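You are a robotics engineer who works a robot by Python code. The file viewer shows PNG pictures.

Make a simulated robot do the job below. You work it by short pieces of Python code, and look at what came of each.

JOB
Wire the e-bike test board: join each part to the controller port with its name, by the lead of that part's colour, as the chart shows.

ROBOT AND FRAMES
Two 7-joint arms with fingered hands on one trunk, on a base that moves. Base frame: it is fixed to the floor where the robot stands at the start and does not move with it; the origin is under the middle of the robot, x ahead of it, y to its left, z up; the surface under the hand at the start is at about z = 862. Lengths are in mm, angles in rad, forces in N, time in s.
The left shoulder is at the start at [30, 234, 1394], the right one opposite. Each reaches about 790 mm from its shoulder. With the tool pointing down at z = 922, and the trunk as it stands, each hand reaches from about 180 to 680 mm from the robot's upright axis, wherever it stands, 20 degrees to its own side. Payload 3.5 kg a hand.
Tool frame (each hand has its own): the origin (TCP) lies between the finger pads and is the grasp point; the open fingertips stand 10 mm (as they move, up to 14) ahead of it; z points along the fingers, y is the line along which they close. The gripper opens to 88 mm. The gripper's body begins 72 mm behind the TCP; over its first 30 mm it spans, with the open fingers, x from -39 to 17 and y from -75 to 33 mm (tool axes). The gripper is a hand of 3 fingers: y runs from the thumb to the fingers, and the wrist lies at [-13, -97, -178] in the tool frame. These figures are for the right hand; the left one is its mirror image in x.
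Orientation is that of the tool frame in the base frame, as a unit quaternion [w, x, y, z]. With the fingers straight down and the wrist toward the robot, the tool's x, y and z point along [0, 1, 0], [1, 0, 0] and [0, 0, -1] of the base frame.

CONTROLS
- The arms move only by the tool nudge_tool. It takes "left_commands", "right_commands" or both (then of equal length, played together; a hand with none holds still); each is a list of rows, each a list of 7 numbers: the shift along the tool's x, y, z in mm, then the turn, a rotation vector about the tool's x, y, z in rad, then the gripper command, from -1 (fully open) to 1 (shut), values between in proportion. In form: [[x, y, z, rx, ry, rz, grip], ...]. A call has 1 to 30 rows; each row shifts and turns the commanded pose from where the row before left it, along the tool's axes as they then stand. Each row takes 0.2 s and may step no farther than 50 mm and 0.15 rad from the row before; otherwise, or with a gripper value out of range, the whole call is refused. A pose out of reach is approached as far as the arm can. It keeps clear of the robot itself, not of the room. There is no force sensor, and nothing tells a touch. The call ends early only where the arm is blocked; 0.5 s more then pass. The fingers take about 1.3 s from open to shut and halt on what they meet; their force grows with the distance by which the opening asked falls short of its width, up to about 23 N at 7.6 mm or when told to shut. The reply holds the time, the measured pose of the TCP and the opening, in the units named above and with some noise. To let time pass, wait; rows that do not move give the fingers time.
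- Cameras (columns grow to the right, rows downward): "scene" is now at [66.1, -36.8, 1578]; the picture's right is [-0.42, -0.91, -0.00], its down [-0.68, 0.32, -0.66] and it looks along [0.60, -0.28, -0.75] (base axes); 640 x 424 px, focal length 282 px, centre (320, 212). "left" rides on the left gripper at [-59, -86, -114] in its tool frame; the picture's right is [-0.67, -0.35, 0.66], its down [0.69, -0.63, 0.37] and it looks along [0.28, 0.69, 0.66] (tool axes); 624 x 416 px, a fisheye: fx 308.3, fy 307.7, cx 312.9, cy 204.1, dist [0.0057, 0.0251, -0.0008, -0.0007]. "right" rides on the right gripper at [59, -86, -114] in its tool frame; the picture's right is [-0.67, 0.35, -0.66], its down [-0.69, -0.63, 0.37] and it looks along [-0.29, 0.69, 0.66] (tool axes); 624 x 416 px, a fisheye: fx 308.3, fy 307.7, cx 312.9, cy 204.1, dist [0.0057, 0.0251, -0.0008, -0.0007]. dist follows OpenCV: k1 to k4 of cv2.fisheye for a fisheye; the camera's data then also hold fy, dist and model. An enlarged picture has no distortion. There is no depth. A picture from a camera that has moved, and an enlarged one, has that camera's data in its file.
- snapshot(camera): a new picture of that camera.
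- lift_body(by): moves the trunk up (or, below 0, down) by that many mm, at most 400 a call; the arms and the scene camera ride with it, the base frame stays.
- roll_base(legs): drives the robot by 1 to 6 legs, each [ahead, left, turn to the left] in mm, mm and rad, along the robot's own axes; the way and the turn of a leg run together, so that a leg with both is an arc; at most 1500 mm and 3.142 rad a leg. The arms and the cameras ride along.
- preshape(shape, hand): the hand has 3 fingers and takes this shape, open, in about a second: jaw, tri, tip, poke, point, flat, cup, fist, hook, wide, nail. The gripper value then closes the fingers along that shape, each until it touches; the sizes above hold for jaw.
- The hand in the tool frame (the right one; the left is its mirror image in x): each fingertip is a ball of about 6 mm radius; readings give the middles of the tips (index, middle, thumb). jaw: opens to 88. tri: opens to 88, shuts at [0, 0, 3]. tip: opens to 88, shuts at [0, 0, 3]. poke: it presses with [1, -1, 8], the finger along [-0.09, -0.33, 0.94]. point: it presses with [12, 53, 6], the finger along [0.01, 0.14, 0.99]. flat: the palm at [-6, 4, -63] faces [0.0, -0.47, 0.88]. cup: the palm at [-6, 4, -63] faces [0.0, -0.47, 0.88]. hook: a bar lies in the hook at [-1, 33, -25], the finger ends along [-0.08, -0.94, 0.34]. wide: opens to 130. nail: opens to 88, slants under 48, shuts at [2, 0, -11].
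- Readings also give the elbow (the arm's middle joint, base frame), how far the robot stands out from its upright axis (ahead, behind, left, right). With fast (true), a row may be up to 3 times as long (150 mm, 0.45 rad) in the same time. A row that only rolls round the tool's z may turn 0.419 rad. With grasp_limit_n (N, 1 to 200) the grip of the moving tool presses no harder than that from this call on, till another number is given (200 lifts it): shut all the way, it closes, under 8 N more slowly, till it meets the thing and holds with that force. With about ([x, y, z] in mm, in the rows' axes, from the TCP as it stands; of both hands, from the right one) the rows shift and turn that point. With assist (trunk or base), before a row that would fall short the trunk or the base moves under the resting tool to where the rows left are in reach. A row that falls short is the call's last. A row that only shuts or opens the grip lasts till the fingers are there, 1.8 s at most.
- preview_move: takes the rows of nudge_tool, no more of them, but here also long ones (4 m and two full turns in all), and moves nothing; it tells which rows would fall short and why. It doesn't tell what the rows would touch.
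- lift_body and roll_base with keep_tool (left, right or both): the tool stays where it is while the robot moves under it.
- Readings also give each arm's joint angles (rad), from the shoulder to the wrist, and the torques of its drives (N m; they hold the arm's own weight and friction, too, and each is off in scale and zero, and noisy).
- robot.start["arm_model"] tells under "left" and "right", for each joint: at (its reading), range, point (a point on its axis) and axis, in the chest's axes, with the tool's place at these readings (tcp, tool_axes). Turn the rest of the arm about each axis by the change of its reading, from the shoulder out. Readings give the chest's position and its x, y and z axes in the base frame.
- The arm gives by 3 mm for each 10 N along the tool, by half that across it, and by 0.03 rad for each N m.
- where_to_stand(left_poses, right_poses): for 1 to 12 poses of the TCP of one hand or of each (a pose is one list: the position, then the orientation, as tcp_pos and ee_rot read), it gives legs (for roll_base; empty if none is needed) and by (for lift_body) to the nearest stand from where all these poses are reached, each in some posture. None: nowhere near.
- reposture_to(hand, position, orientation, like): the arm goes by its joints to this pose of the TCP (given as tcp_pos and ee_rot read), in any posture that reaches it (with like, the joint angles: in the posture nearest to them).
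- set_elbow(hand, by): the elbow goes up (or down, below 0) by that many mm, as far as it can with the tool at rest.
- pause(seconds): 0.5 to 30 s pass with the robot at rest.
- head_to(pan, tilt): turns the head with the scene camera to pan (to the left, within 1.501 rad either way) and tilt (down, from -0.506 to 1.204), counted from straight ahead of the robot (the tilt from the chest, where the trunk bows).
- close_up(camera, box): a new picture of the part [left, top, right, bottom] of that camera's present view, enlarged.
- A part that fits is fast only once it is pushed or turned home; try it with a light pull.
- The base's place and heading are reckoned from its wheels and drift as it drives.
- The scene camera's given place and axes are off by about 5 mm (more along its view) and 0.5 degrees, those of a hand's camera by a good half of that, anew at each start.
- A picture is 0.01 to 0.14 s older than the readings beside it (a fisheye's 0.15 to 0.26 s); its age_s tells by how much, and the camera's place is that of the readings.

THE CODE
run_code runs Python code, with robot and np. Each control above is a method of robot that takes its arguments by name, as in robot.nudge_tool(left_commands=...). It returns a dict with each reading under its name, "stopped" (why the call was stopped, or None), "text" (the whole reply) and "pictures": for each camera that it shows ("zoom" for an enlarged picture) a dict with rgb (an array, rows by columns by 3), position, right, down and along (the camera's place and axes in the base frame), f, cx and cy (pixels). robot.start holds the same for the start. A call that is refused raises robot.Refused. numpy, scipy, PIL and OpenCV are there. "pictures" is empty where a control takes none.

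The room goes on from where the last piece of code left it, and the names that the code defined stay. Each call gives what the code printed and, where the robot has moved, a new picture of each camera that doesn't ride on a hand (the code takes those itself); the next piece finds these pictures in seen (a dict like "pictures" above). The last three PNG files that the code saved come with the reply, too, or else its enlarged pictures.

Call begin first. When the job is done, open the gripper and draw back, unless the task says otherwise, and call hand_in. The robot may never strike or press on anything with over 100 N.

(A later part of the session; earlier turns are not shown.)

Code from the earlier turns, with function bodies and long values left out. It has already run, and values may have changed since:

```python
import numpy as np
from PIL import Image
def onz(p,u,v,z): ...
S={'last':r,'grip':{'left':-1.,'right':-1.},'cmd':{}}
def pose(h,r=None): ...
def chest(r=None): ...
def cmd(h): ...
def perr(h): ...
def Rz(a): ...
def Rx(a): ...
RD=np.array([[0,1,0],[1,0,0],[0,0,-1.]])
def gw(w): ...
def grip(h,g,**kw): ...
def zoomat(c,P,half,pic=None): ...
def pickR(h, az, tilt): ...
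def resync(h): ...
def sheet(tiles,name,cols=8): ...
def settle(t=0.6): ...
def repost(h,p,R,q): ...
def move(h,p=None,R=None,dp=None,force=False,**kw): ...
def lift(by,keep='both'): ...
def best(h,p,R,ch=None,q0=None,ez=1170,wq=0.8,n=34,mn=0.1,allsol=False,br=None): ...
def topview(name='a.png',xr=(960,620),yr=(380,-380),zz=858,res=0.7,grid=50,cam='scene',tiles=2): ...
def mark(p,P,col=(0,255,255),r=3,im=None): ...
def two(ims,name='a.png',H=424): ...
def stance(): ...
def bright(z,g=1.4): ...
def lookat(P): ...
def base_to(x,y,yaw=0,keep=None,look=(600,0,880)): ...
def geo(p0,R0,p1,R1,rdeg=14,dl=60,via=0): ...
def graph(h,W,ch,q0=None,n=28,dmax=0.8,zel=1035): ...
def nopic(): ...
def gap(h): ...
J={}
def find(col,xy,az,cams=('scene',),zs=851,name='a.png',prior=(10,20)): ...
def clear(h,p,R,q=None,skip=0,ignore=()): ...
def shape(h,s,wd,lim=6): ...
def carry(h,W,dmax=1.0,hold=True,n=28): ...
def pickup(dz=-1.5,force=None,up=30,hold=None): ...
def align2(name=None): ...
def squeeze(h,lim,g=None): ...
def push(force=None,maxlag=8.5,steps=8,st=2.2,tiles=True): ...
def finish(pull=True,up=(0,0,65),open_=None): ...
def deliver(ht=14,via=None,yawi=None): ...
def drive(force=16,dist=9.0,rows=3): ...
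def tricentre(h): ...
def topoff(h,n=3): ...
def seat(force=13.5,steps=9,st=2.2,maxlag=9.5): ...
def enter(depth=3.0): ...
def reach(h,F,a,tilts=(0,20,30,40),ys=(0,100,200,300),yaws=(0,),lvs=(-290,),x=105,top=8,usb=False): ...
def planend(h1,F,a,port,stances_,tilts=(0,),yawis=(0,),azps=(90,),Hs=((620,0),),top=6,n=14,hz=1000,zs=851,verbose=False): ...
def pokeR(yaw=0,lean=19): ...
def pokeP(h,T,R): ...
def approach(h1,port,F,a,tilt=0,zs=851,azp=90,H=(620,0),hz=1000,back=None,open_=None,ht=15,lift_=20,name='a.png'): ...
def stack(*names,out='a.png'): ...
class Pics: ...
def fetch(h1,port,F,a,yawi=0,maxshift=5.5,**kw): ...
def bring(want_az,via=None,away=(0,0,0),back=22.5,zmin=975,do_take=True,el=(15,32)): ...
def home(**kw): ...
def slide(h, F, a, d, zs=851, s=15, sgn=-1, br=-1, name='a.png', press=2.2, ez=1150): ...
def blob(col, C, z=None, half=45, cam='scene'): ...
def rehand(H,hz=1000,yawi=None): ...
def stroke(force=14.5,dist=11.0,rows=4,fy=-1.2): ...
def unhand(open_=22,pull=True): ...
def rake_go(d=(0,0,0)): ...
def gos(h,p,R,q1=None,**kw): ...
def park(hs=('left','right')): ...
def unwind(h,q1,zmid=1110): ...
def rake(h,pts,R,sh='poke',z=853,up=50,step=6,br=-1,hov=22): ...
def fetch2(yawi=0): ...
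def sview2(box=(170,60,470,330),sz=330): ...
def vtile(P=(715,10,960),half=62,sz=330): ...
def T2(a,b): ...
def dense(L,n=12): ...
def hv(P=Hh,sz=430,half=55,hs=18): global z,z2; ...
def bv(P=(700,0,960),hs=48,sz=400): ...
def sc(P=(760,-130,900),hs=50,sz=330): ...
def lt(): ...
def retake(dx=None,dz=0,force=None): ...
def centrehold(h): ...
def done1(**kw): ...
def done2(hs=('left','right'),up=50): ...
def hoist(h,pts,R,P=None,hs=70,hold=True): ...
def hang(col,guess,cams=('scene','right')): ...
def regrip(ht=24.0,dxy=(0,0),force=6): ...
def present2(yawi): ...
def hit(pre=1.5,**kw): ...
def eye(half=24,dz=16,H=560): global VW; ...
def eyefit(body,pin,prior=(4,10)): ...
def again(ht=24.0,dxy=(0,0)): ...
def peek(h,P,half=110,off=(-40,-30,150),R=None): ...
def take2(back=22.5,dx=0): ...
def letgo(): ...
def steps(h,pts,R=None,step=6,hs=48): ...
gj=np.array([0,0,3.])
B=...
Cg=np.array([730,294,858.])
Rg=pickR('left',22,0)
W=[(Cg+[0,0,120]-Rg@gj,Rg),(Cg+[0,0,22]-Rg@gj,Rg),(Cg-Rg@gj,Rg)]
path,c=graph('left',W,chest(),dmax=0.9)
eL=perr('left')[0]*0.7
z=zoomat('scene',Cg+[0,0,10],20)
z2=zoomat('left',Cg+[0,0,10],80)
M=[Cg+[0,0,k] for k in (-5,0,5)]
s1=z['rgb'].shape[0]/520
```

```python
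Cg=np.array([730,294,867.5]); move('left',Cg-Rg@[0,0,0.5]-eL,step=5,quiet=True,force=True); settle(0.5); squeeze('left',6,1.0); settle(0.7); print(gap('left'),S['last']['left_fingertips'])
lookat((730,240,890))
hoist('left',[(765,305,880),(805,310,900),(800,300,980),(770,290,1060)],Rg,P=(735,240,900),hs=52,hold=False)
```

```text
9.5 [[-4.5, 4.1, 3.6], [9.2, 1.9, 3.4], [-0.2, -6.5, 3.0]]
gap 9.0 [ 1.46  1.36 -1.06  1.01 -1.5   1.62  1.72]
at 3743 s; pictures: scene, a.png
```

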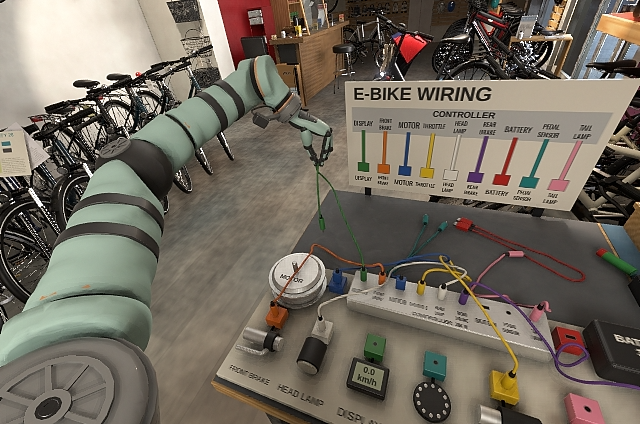

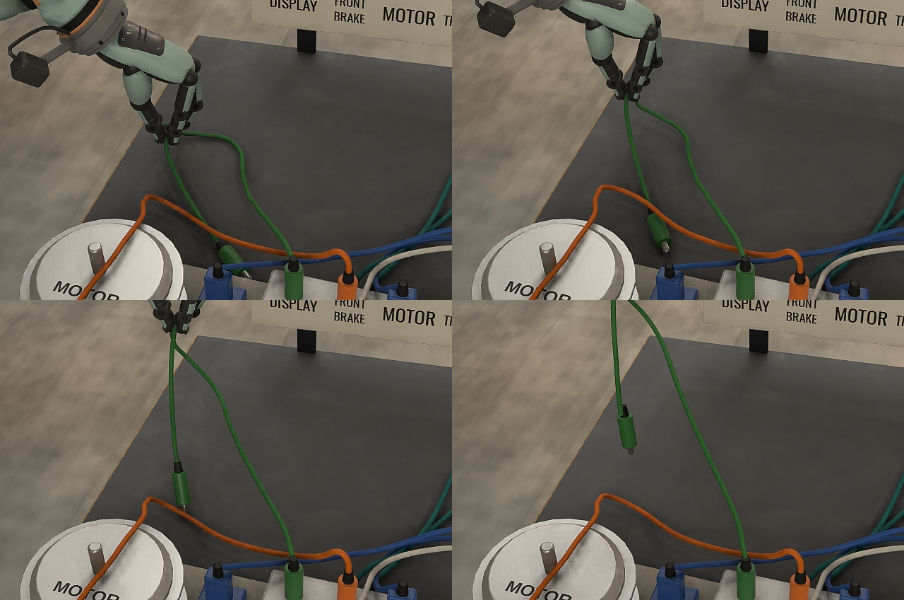

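```python
T=[]; P_=(760,220,890)
steps('left',[(792,280,1050,2.5),(792,280,1020),(795,250,1000),(800,200,950)],hs=45); print(gap('left'))
steps('left',[(803,165,912)],hs=45); grip('left',gw(36)); settle(0.6); move('left',dp=[0,10,90],step=12,quiet=True,force=True); settle(0.5); T.append(sc(P_,hs=45,sz=280)); sheet(T,'a.png',3)
```

```text
9.0
left width 35.9 tips [[-4.7, 24.0, 2.8], [10.7, 23.9, 2.6], [0.0, -24.6, 2.6]]
at 3765 s; pictures: scene, a.png
```

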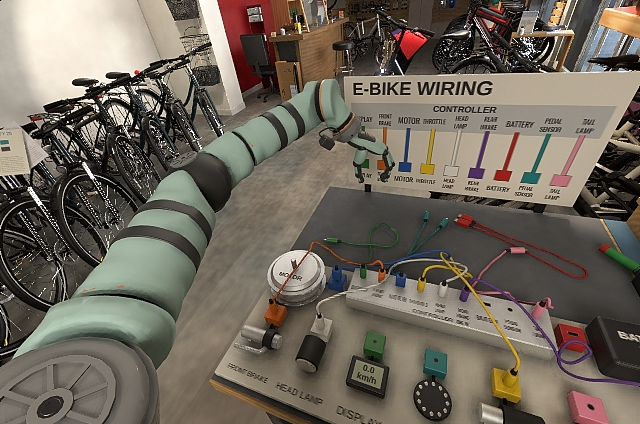

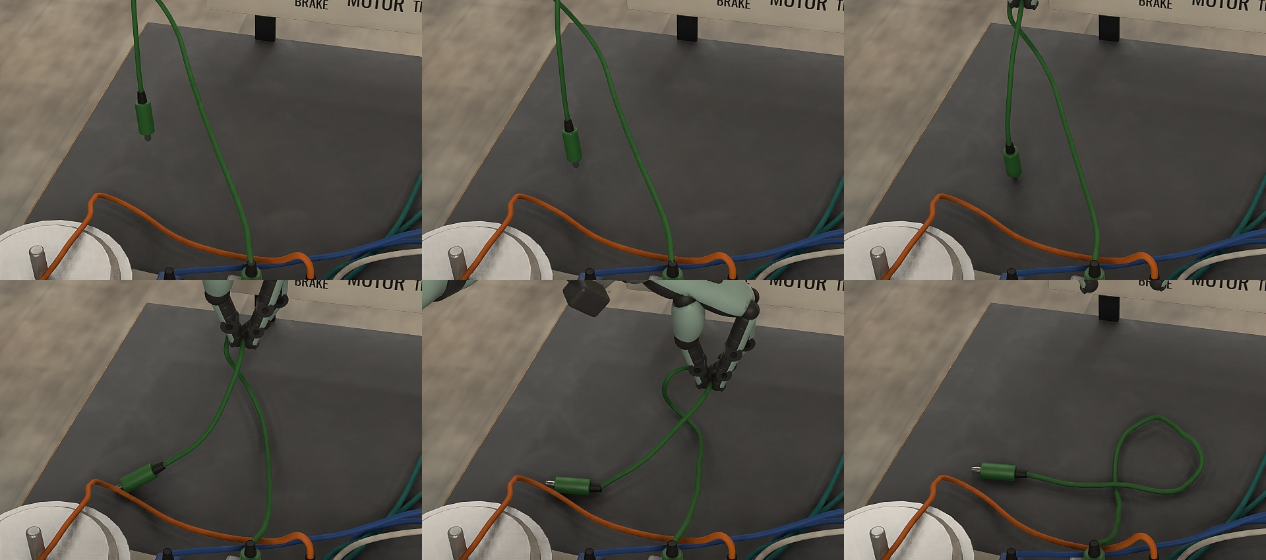

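```python
park(('left',)); base_to(75,150,0,look=(620,150,880)); lookat((722,262,858))
F,a,w=find('green',(724,262),92)
d=approach('left','p_green',F,a,H=(490,50),hz=1010,open_=22,ht=20,back=10); print(d)
two([np.array(Image.open('a.png')),zoomat('left',J['F'],110)['rgb'],zoomat('scene',J['F'],25)['rgb']],'a.png',H=360)
```

```text
reloc shift [0.5  0.25] deg 0.18 res [0.44 0.41 0.19 0.21 0.23]
stance [  73.1  156.1   -0.4 -234. ]
green front [722.14 270.92 857.81] az 98.3 el 0.1 w [-0.99 -0.14 -0.  ]
clear [('motor', 11), ('plug_c_green', 32), ('plug_p_blue', 33)] q [ 1.5  0.7 -1.4  1.3  1.2 -1.3  1.7]
green front [722.47 269.82 857.8 ] az 98.4 el 0.0 w [-0.99 -0.15 -0.  ]
shift [ 0.3 -1.1 -0. ] score 144
1.149364170243545
at 3792 s; pictures: scene, a.png
```

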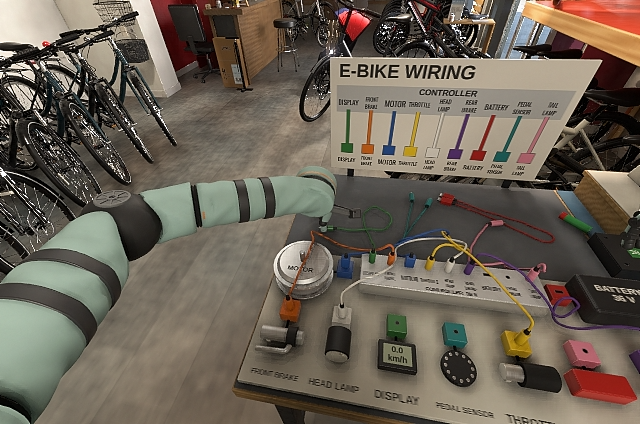

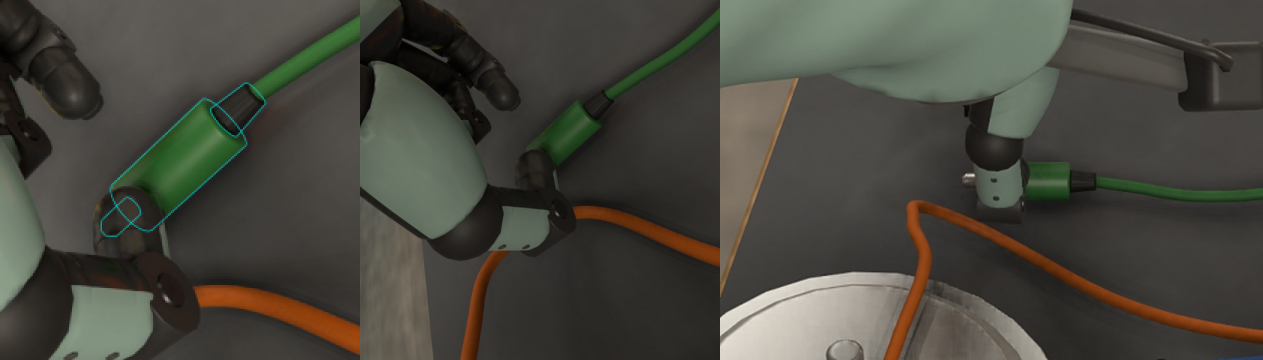

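```python
PC=Pics(); ok=pickup(); PC.add(); assert ok
Rh=Rx(-20)@RD
carry('left',geo(*cmd('left'),np.array([725,255,1000.]),Rz(5)@Rx(-5)@RD,dl=35)); carry('left',geo(*cmd('left'),np.array([690,230,1120.]),Rz(0)@Rx(-12)@RD,dl=40)); print(gap('left'))
base_to(15,20,0,keep=None,look=(560,60,900)); resync('left'); print(pose('left')[0],gap('left')); lookat((580,100,980))
hoist('left',[(560,90,1170),(470,80,1150),(450,70,1070)],Rh,P=(560,90,980),hs=95); PC.add(); PC.done(H=400)
```

```text
tips z [856.1 885.8 856.7] gap 20.4 [[-4.3, 8.0, -10.8], [7.1, -2.1, -49.5], [-1.4, -12.4, -11.9]]
20.6
reloc shift [0.36 0.36] deg -0.09 res [0.16 0.19 0.16 0.08 0.1 ]
stance [  19.2   17.6   -0.6 -255. ]
[ 631.35   92.71 1119.8 ] 20.6
gap 19.5 [ 1.9   1.19 -1.2   2.33  1.76 -1.54  2.26]
at 3820 s; pictures: scene, c.png
```

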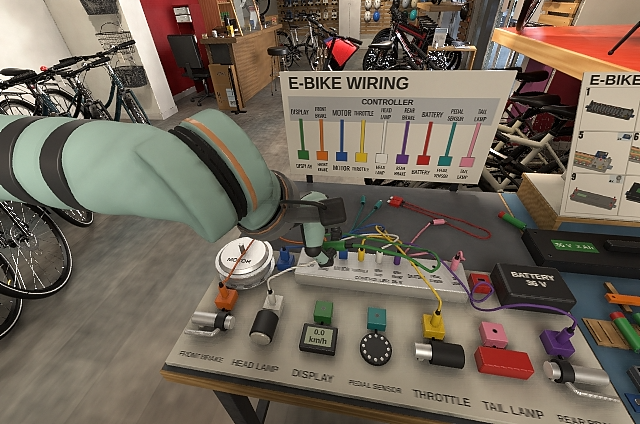

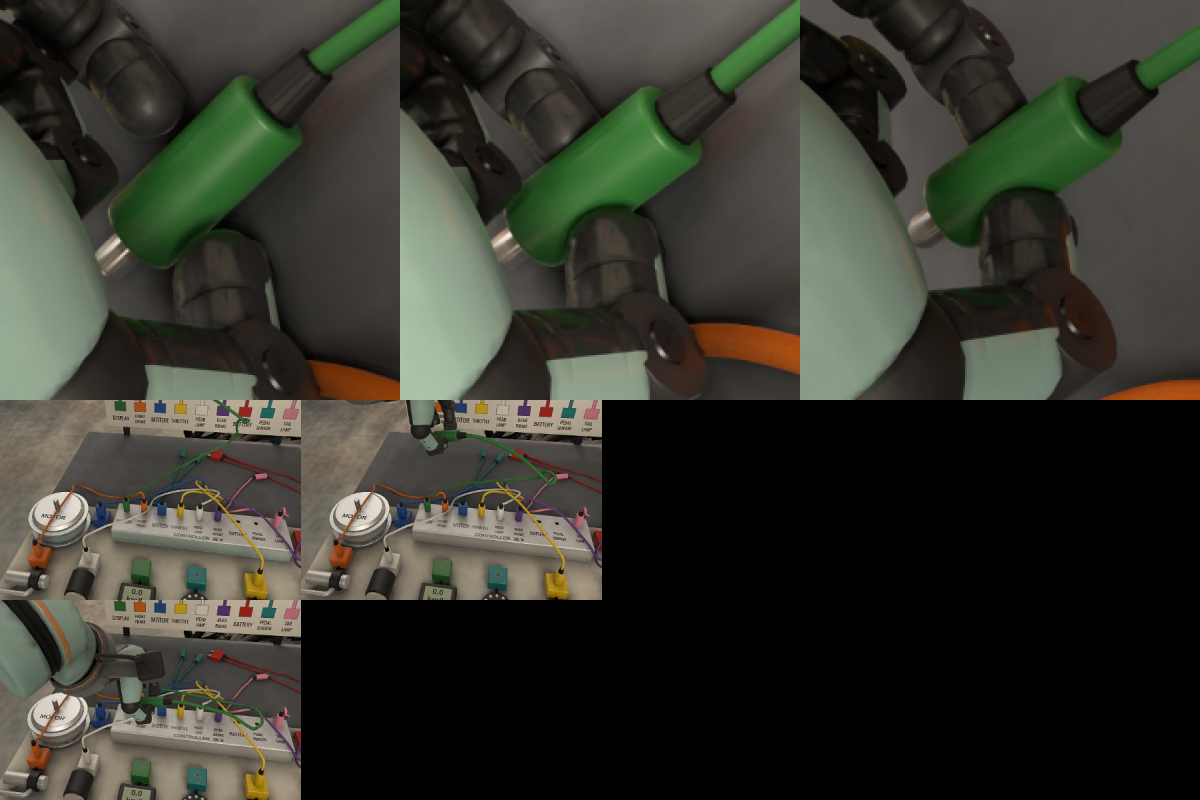

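```python
J['Hc']=np.array([495,85,1035.]); present2(30)
```

```text
held [  6.2   0.9 -16.1] [ 0.99  0.05 -0.12] | a [ 0.05  0.79 -0.61] tip-port [-111.7   99.3  128.2]  ties [None, None]
pinch 11.7 behind front, outward -3.1, pivot -7.0 deg, gap 19.5
take posture [ 1.5  0.9 -1.1  2.2  1.  -1.2  2.5] [('plug_c_blue', 136), ('plug_c_yellow', 138), ('plug_c_orange', 138)]
h2 camera says [-0.3  1.3 -0.9] [0.02 0.   0.01]
at 3834 s; pictures: scene, c.png
```

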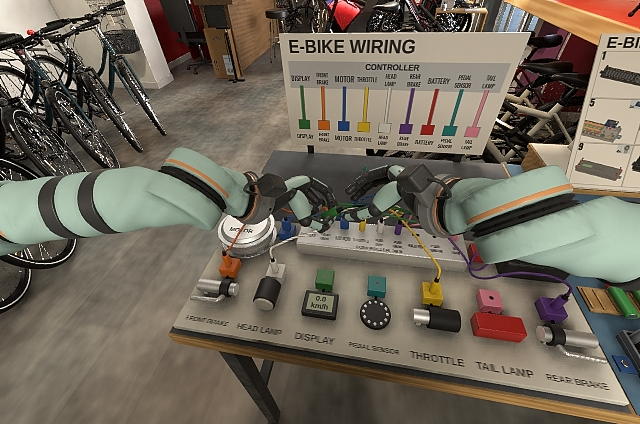

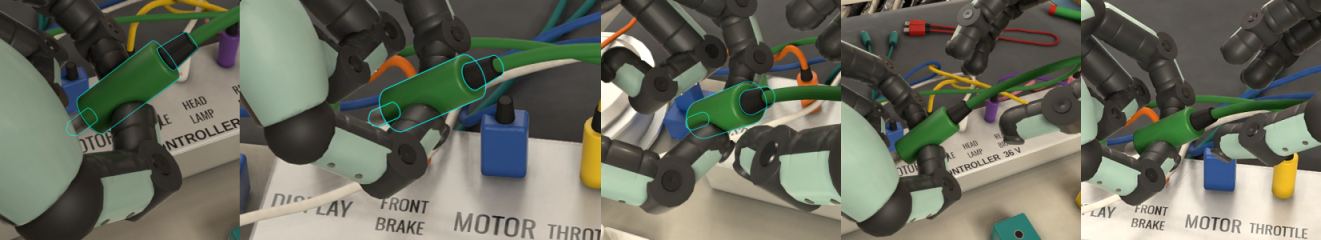

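```python
take2(back=23.3,dx=0.5)
```

```text
[[7.9, 2.0, 3.3], [-6.7, 6.8, 2.6], [-0.3, -12.1, 3.4]] gap 16.5 w 0.1
centre [-1.5 -2.   3.1]
was [-1.5 -2.   3.1] now [[8.2, 3.8, 4.5], [-7.7, 3.1, 3.6], [-0.7, -13.9, 3.2]] gap 17.4 [ 0.5 -3.4  3.8]
at 3846 s; pictures: scene, b.png
```

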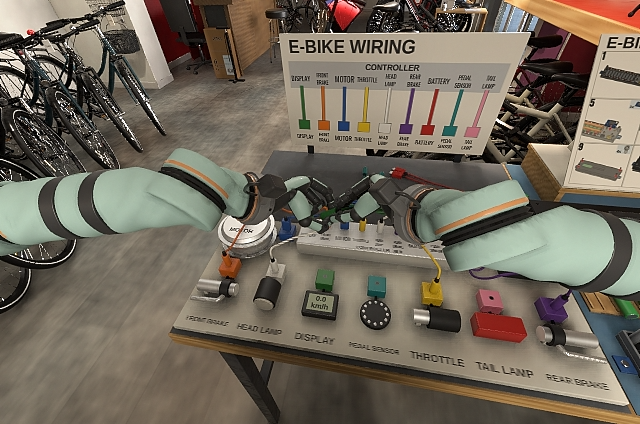

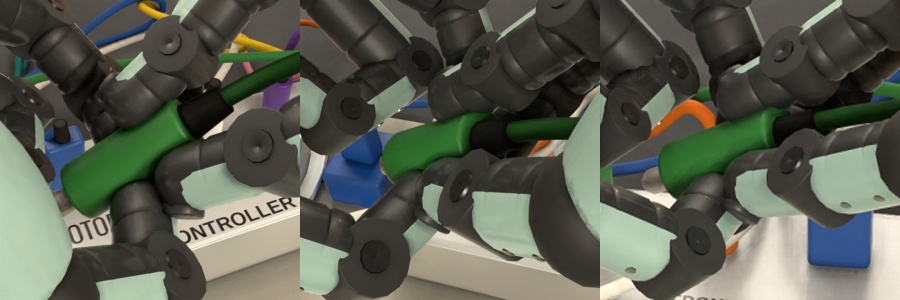

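```python
bring(120,do_take=False,away=(0,110,40),el=(18,34),zmin=985)
```

```text
held [ 1.4  1.3 25.8] [-0.    0.01  1.  ] | a [ 0.05  0.79 -0.61] tip-port [-111.   101.4  127.3]  ties [None, None]
clear at seat [('ctrl', 38), ('part_green', 41), ('part_white', 52)]
observer left [544. 219. 986.] view from [-0.32  0.8   0.5 ] dist 250 34
held [ 0.6 -2.5 25.6] [ 0.01 -0.02  1.  ] | lean [-1.8  0.2] tip-port [-2.8 -3.  14.3]  ties [None, [0.9, 0.6, -0.4]]
right at [491.6   97.44 926.5 ] w 0.3 q [ 1.62  0.52 -1.32  1.84  1.31 -1.5   1.67] elbow [ 398. -249. 1120.]
held [-1.  -3.1 25.3] [-0.03 -0.02  1.  ] | lean [ 0.8 -2.2] tip-port [-0.1 -1.   6.6]  ties [None, [0.9, 0.6, -0.3]]
right at [491.74  97.07 921.4 ] w 0.2 q [ 1.59  0.53 -1.32  1.84  1.28 -1.46  1.66] elbow [ 397. -256. 1117.]
held [-1.4 -2.7 26.2] [ 0.   -0.04  1.  ] | lean [-1.1  0.9] tip-port [ 0.2 -0.   0.6]  ties [None, None]
entered: lag [-0.42 -0.3   0.87]
[[7.1, 3.9, 3.9], [-8.1, 5.3, 3.4], [0.5, -12.9, 3.2]]
at 3871 s; pictures: scene, c.png
```

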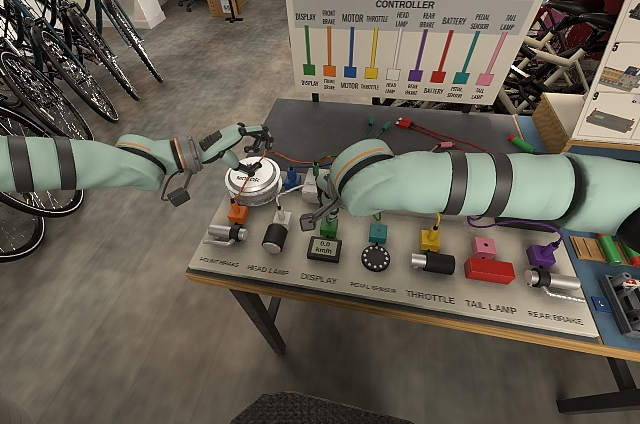

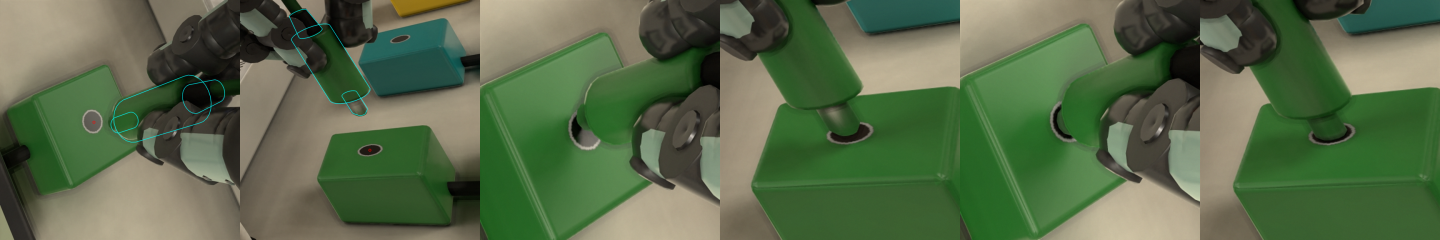

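```python
hit(pre=1.5,force=14)
```

```text
height 23.4 lag 3.4 top [ 0.3 -2. ] [[6.9, 3.6, 4.3], [-9.2, 5.1, 2.8], [-0.4, -12.4, 1.7]]
at 3874 s; pictures: scene, a.png
```

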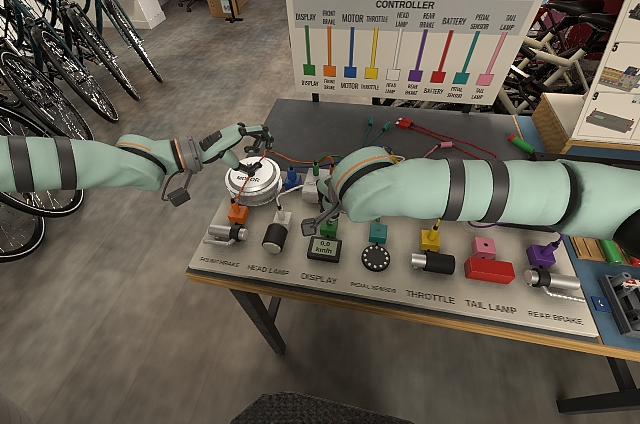

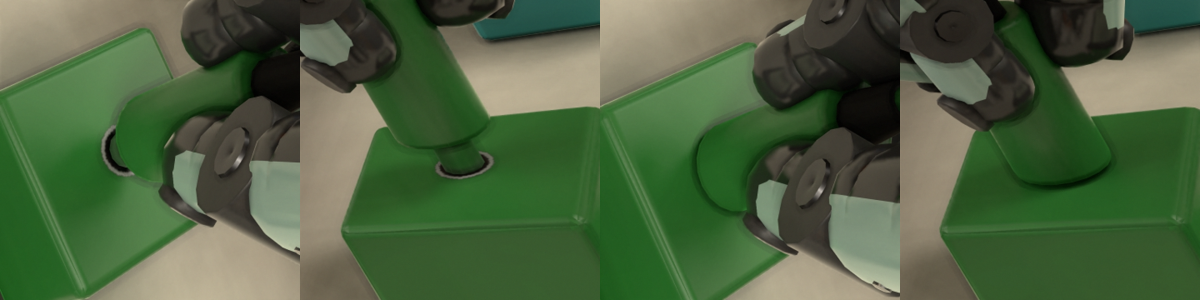

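```python
PC=Pics(); again(); PC.add(); done1(); PC.add(); PC.done(H=260)
```

```text
regrip [[6.9, 5.2, 2.8], [-7.8, 7.8, 4.1], [0.6, -12.1, 2.3]] [-1.8 -1.4  3.1] gap 18.6
['24.2/2.4', '22.4/2.8', '21.6/4.2', '22.4/7.2'] [[7.0, 3.2, 3.2], [-7.9, 8.0, 2.3], [0.0, -10.5, 1.6]]
pull lag -0.3
front over the socket -2.8, off [ 2.4 -0.1] lean [-3.   2.7]
d -2.755435537213316
at 3893 s; pictures: scene, c.png
```

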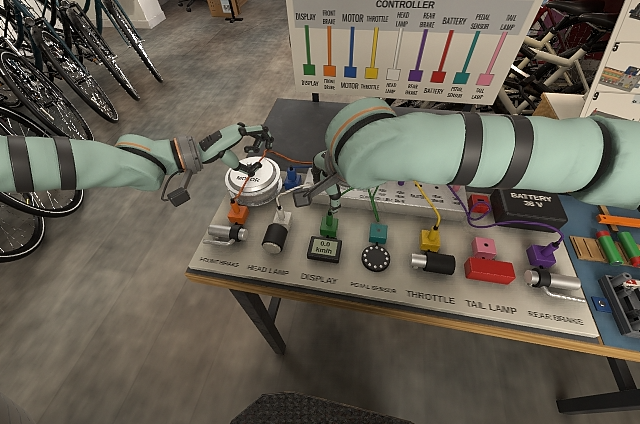

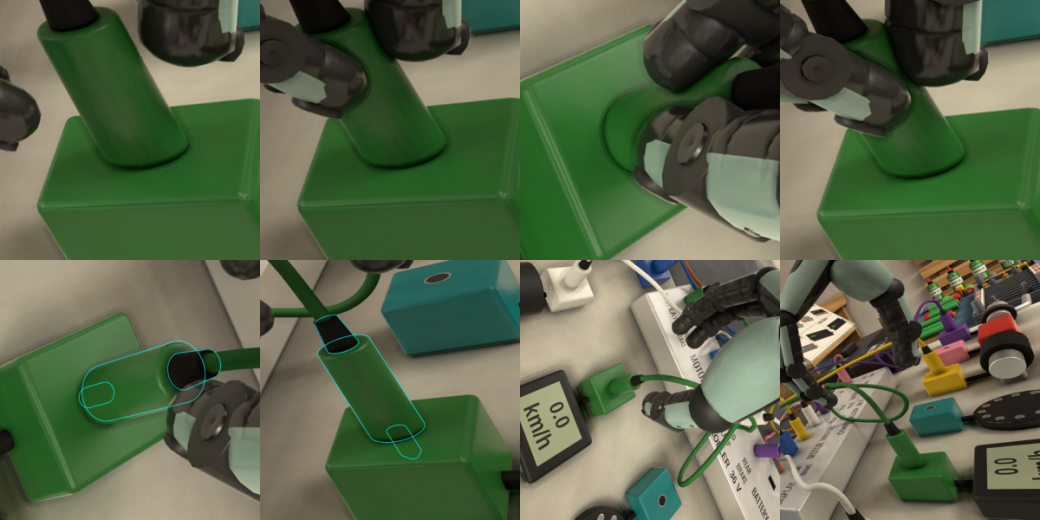

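```python
done2(); base_to(85,-20,0,look=(620,0,880)); lookat((700,-20,870)); topview('a.png',xr=(930,470),yr=(260,-330),res=0.48,tiles=2)
```

```text
13 ['c_blue', 'c_green', 'c_orange', 'c_pink', 'c_purple', 'c_white', 'c_yellow', 'p_blue', 'p_green', 'p_orange', 'p_purple', 'p_white', 'p_yellow']
reloc shift [-0.39  0.22] deg -0.00 res [0.1  0.12 0.05 0.04 0.01]
stance [  87.   -20.    -0.6 -249. ]
at 3910 s; pictures: scene, a.png
```

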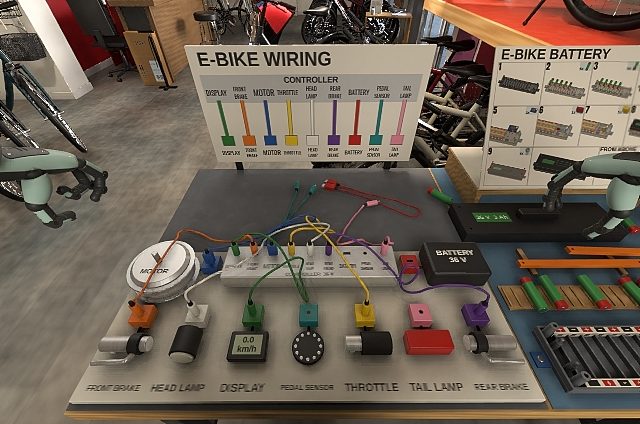

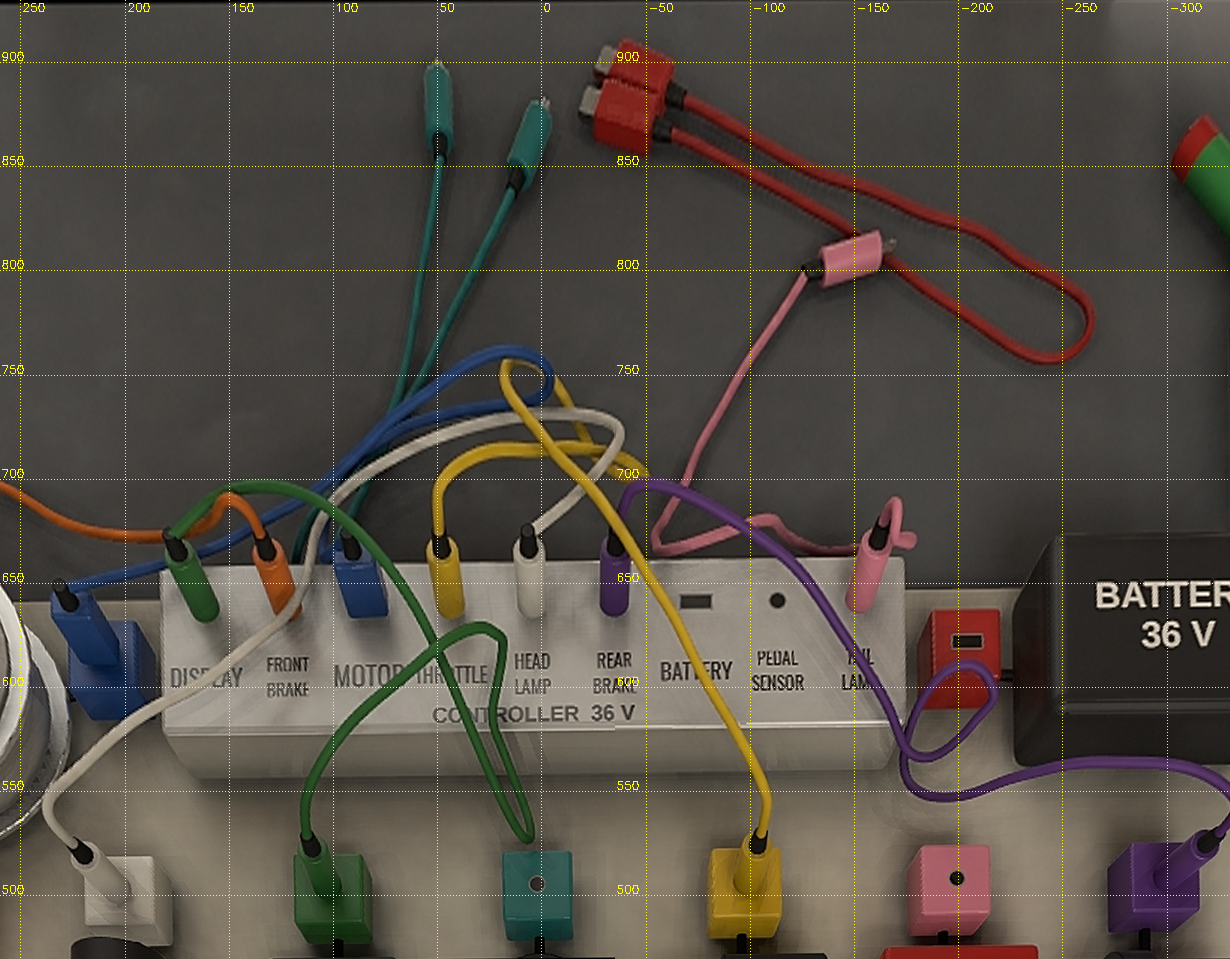

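```python
import inspect
print(stance())
```

```text
(np.float64(87.0010003992367), np.float64(-19.960739148967704), np.float64(-0.6203027812700567), -249.0)
at 3910 s; pictures: none, as the robot has not moved
```

```python
topview('a.png',(440,980),(-330,330),res=0.55)
```

```text
at 3910 s; pictures: a.png
```

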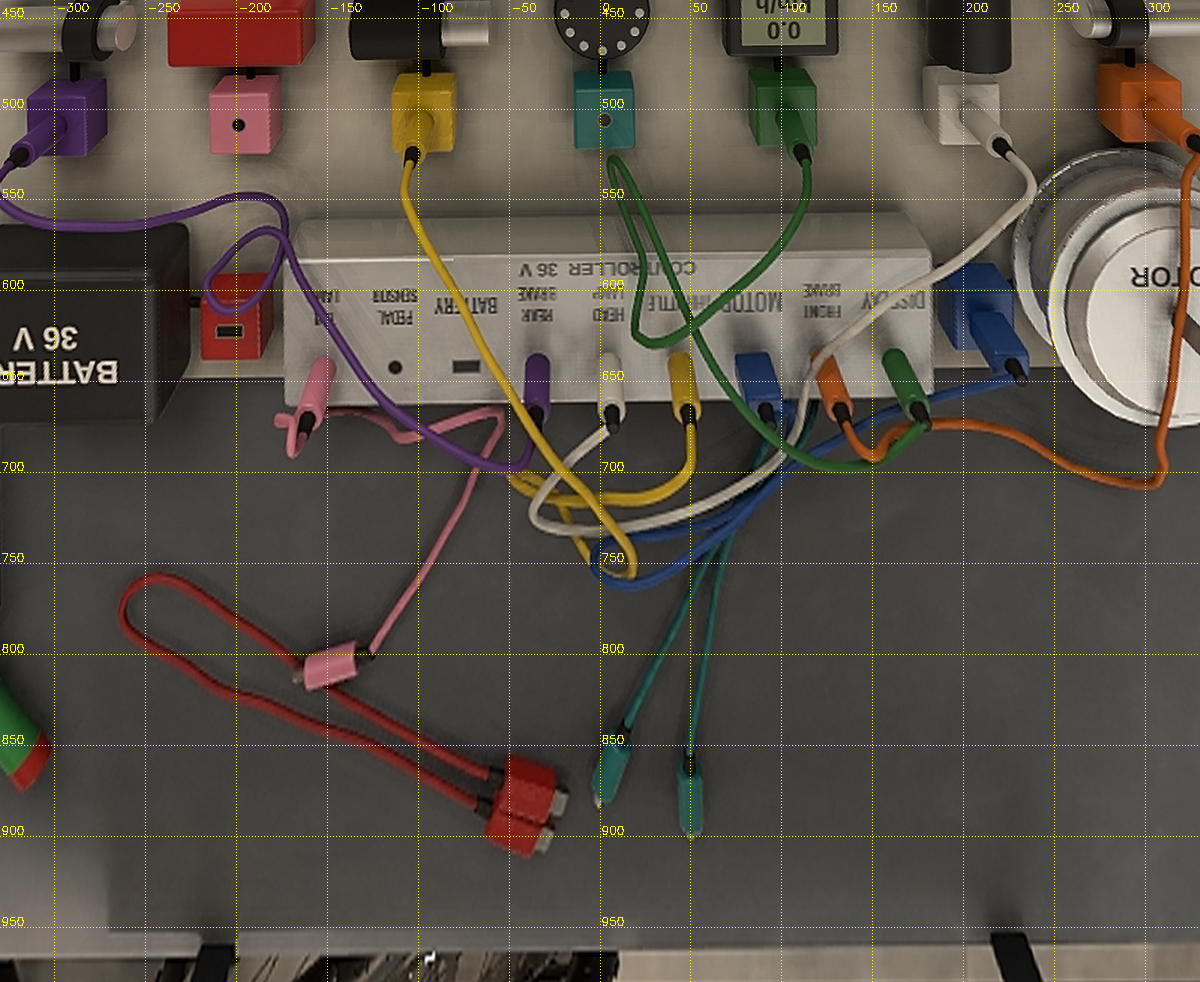

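```python
P=np.array([660,90,875.])
for yaw in (-100,-90,-80,-70):
    R=Rz(yaw)@RD; p=P+[60,70,150]
    print(yaw,best('left',p,R))
z=peek('left',P,half=120,off=(60,70,150),R=Rz(-90)@RD)
Image.fromarray(bright(z,1.5)).resize((1000,int(1000*z['rgb'].shape[0]/z['rgb'].shape[1]))).save('a.png') if isinstance(bright(z,1.5),np.ndarray) else bright(z,1.5).save('a.png')
```

```text
-100 [ 1.64  0.6  -0.6   0.48  2.45 -2.27 -0.62]
-90 [ 1.56  0.71 -0.7   0.74  2.44 -2.04 -0.5 ]
-80 [ 1.56  0.84 -0.9   0.92  2.45 -1.76 -0.43]
-70 [ 1.61  0.95 -1.1   1.07  2.44 -1.5  -0.35]
at 3919 s; pictures: scene, a.png
```

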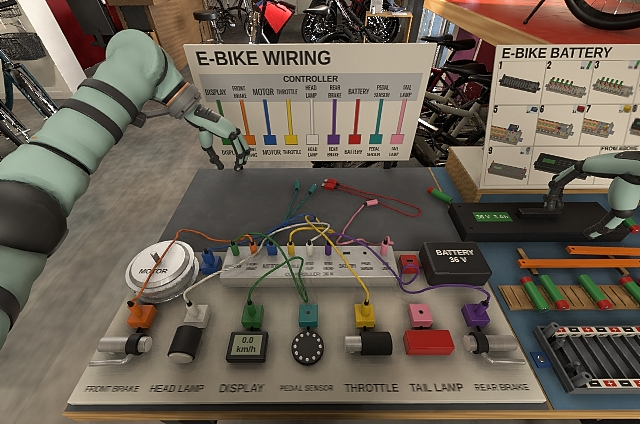

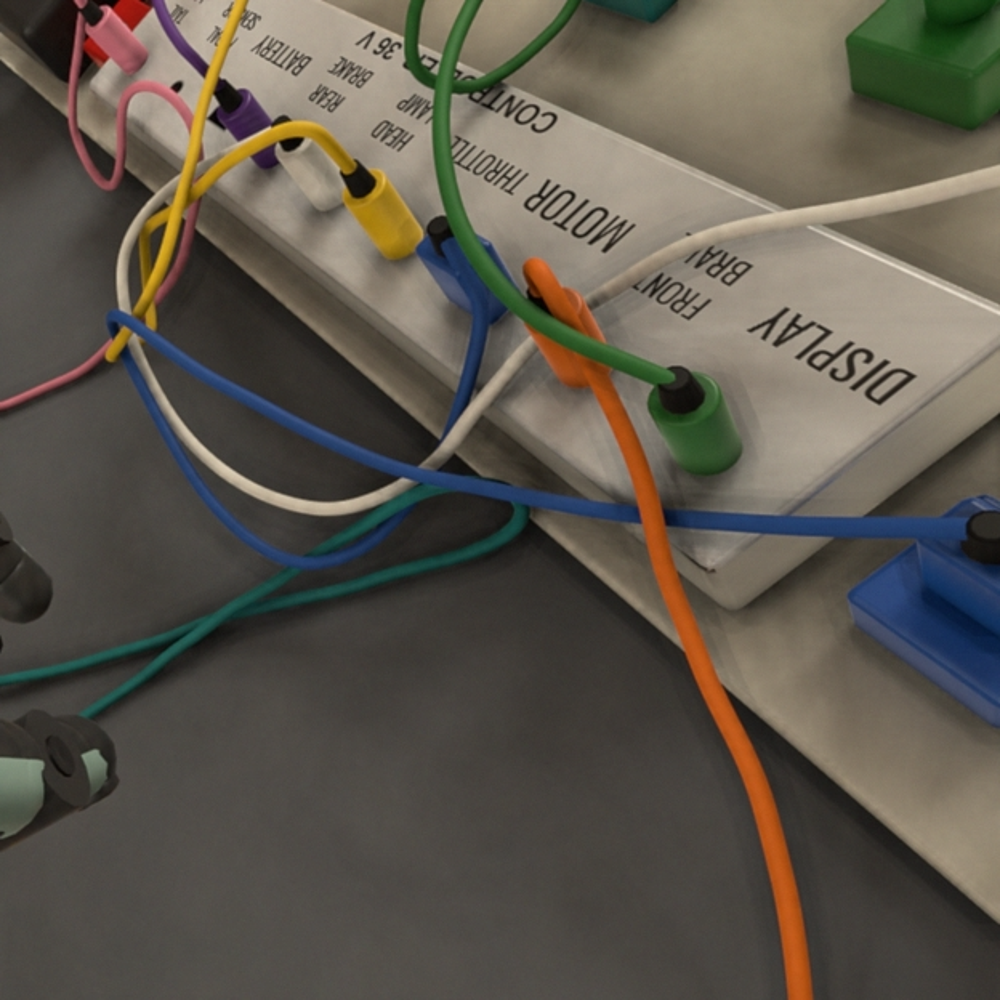

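```python
z1=zoomat('left',[655,85,870],50); 
assert gos('left',np.array([740,110,1000.]),Rz(-125)@RD); settle(0.8)
z2=zoomat('left',[655,85,870],60)
two([bright(z1,1.6),bright(z2,1.6)],'a.png',H=600)
```

```text
Traceback (most recent call last):
  File "code450", line 2, in <module>
    assert gos('left',np.array([740,110,1000.]),Rz(-125)@RD); settle(0.8)
           ~~~^^^^^^^^^^^^^^^^^^^^^^^^^^^^^^^^^^^^^^^^^^^^^^
  File "code250", line 2, in gos
    q1=best(h,p,R,**kw) if q1 is None else q1; assert q1 is not None,'no posture'; o=OTH[h]; spo=capsph(armcaps(o,qnow(o)))
                                                      ^^^^^^^^^^^^^^
AssertionError: no posture
at 3919 s; pictures: 7679_zoom.png
```

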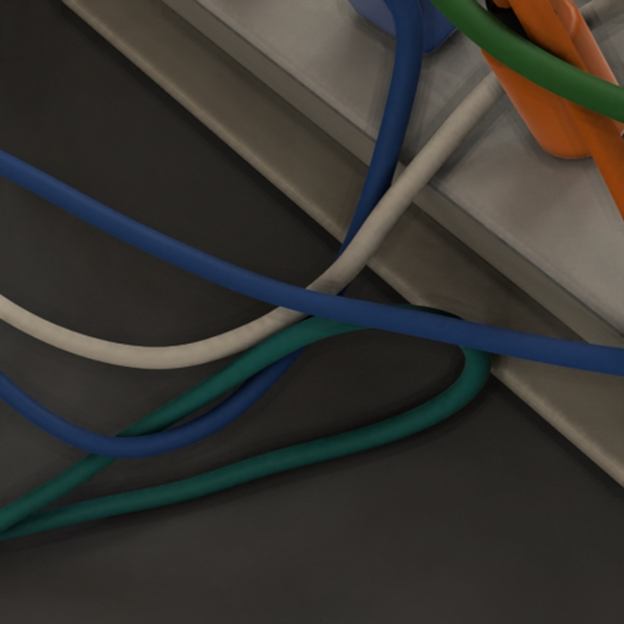

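```python
park(('left',)); lookat((850,0,860))
F,a,w=find('teal',(880,49),0); print(F,a)
planend('right',F,a,'c_teal',[(90,60,25,-290),(90,0,25,-290),(90,20,15,-290),(90,0,35,-290)],tilts=(20,30),yawis=(-30,),azps=(90,115),Hs=((680,0),(700,-60)),hz=1030,top=10)
```

```text
teal front [890.68  50.07 857.77] az 1.8 el -0.1 w [-0.03  1.    0.  ]
[890.68  50.07 857.77] [ 1.    0.03 -0.  ]
20 bad 
4.9 (90, 0, 25, -290) tilt 30 azp 115 (680, 0) yawi -30 3.3 1.6 [ 0.9  2.3 -0.7 -1.1] [ 2.3 -0.6  0.8] [ 1.4  1.3 -1.   2.4] [ 1.   1.6 -1.1  1. ]
5.1 (90, 0, 25, -290) tilt 30 azp 90 (700, -60) yawi -30 4.2 0.8 [ 0.9  2.3 -0.7 -1.1] [ 1.5 -0.6  1.7] [ 0.9  2.3 -0.5  1.1] [ 1.   1.9 -0.9  1. ]
5.4 (90, 0, 25, -290) tilt 30 azp 115 (700, -60) yawi -30 3.9 1.4 [ 0.9  2.3 -0.7 -1.1] [ 2.5 -0.7  0.6] [ 1.2  1.3 -1.   2.3] [ 1.   1.6 -1.1  1. ]
5.6 (90, 0, 25, -290) tilt 20 azp 115 (680, 0) yawi -30 4.1 1.6 [ 0.6  2.5 -1.  -1.2] [ 2.3 -0.6  0.8] [ 1.4  1.3 -1.   2.4] [ 1.   1.6 -1.1  1. ]
5.6 (90, 20, 15, -290) tilt 30 azp 115 (700, -60) yawi -30 4.8 0.8 [ 0.5  2.5 -0.9 -1.4] [ 2.5 -0.8  0.6] [ 1.4  1.3 -1.2  2.5] [ 1.2  1.5 -1.2  1.3]
5.7 (90, 0, 25, -290) tilt 20 azp 90 (700, -60) yawi -30 4.9 0.8 [ 0.6  2.5 -1.  -1.2] [ 1.5 -0.6  1.7] [ 0.9  2.3 -0.5  1.1] [ 1.   1.9 -0.9  1. ]
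5.7 (90, 20, 15, -290) tilt 30 azp 115 (680, 0) yawi -30 4.7 0.9 [ 0.5  2.5 -0.9 -1.4] [ 2.3 -0.6  0.8] [ 1.6  1.3 -1.2  2.6] [ 1.2  1.5 -1.2  1.3]
5.9 (90, 0, 25, -290) tilt 30 azp 90 (680, 0) yawi -30 4.9 1.0 [ 0.9  2.3 -0.7 -1.1] [ 1.3 -0.7  2.1] [ 1.2  2.1 -0.5  1.2] [ 1.   1.9 -0.9  1. ]
6.0 (90, 20, 15, -290) tilt 30 azp 90 (700, -60) yawi -30 5.6 0.4 [ 0.5  2.5 -0.9 -1.4] [ 1.5 -0.5  1.7] [ 1.2  1.7 -0.7  1.6] [ 1.2  1.5 -1.2  1.3]
6.1 (90, 0, 25, -290) tilt 20 azp 115 (700, -60) yawi -30 4.7 1.4 [ 0.6  2.5 -1.  -1.2] [ 2.5 -0.7  0.6] [ 1.2  1.3 -1.   2.3] [ 1.   1.6 -1.1  1. ]
at 3926 s; pictures: scene, a.png
```

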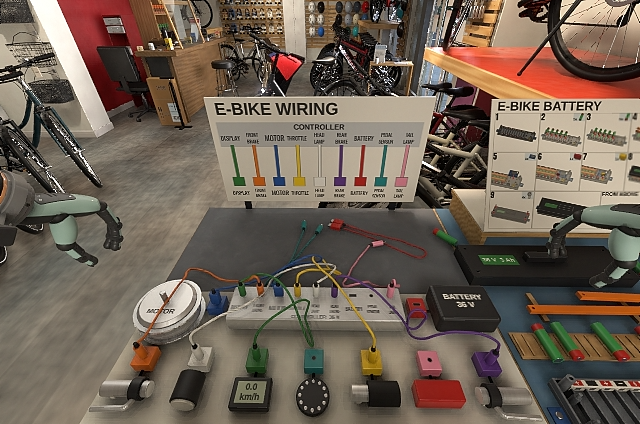

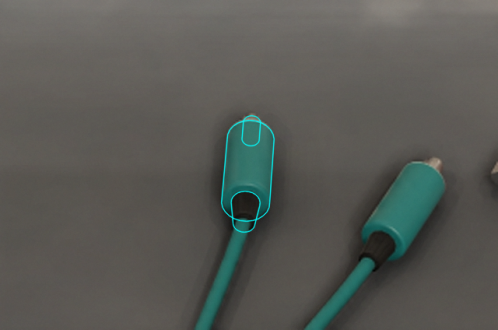

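```python
base_to(90,0,25,look=(800,30,860)); lift(-290-stance()[3]); lookat((820,30,860)); 
F,a,w=find('teal',(877,50),2); 
approach('right','c_teal',F,a,tilt=30,azp=115,H=(680,0),hz=1030)
```

```text
reloc shift [0.22 0.47] deg 0.08 res [0.01 0.11 0.06 0.05]
stance [  85.6   -2.8   24.7 -241. ]
lift None [-159.0, 296.0] False
teal front [890.16  49.93 857.75] az 1.6 el -0.2 w [-0.03  1.   -0.  ]
clear [('chart', 62), ('plug_c_pink', 73), ('ctrl', 105)] q [ 1.6  1.  -1.5  0.9  2.4 -0.7 -1.2]
teal front [889.17  50.22 857.75] az 2.3 el 0.1 w [-0.04  1.    0.  ]
shift [-1.   0.3 -0. ] score 158
at 3945 s; pictures: scene, a.png
```

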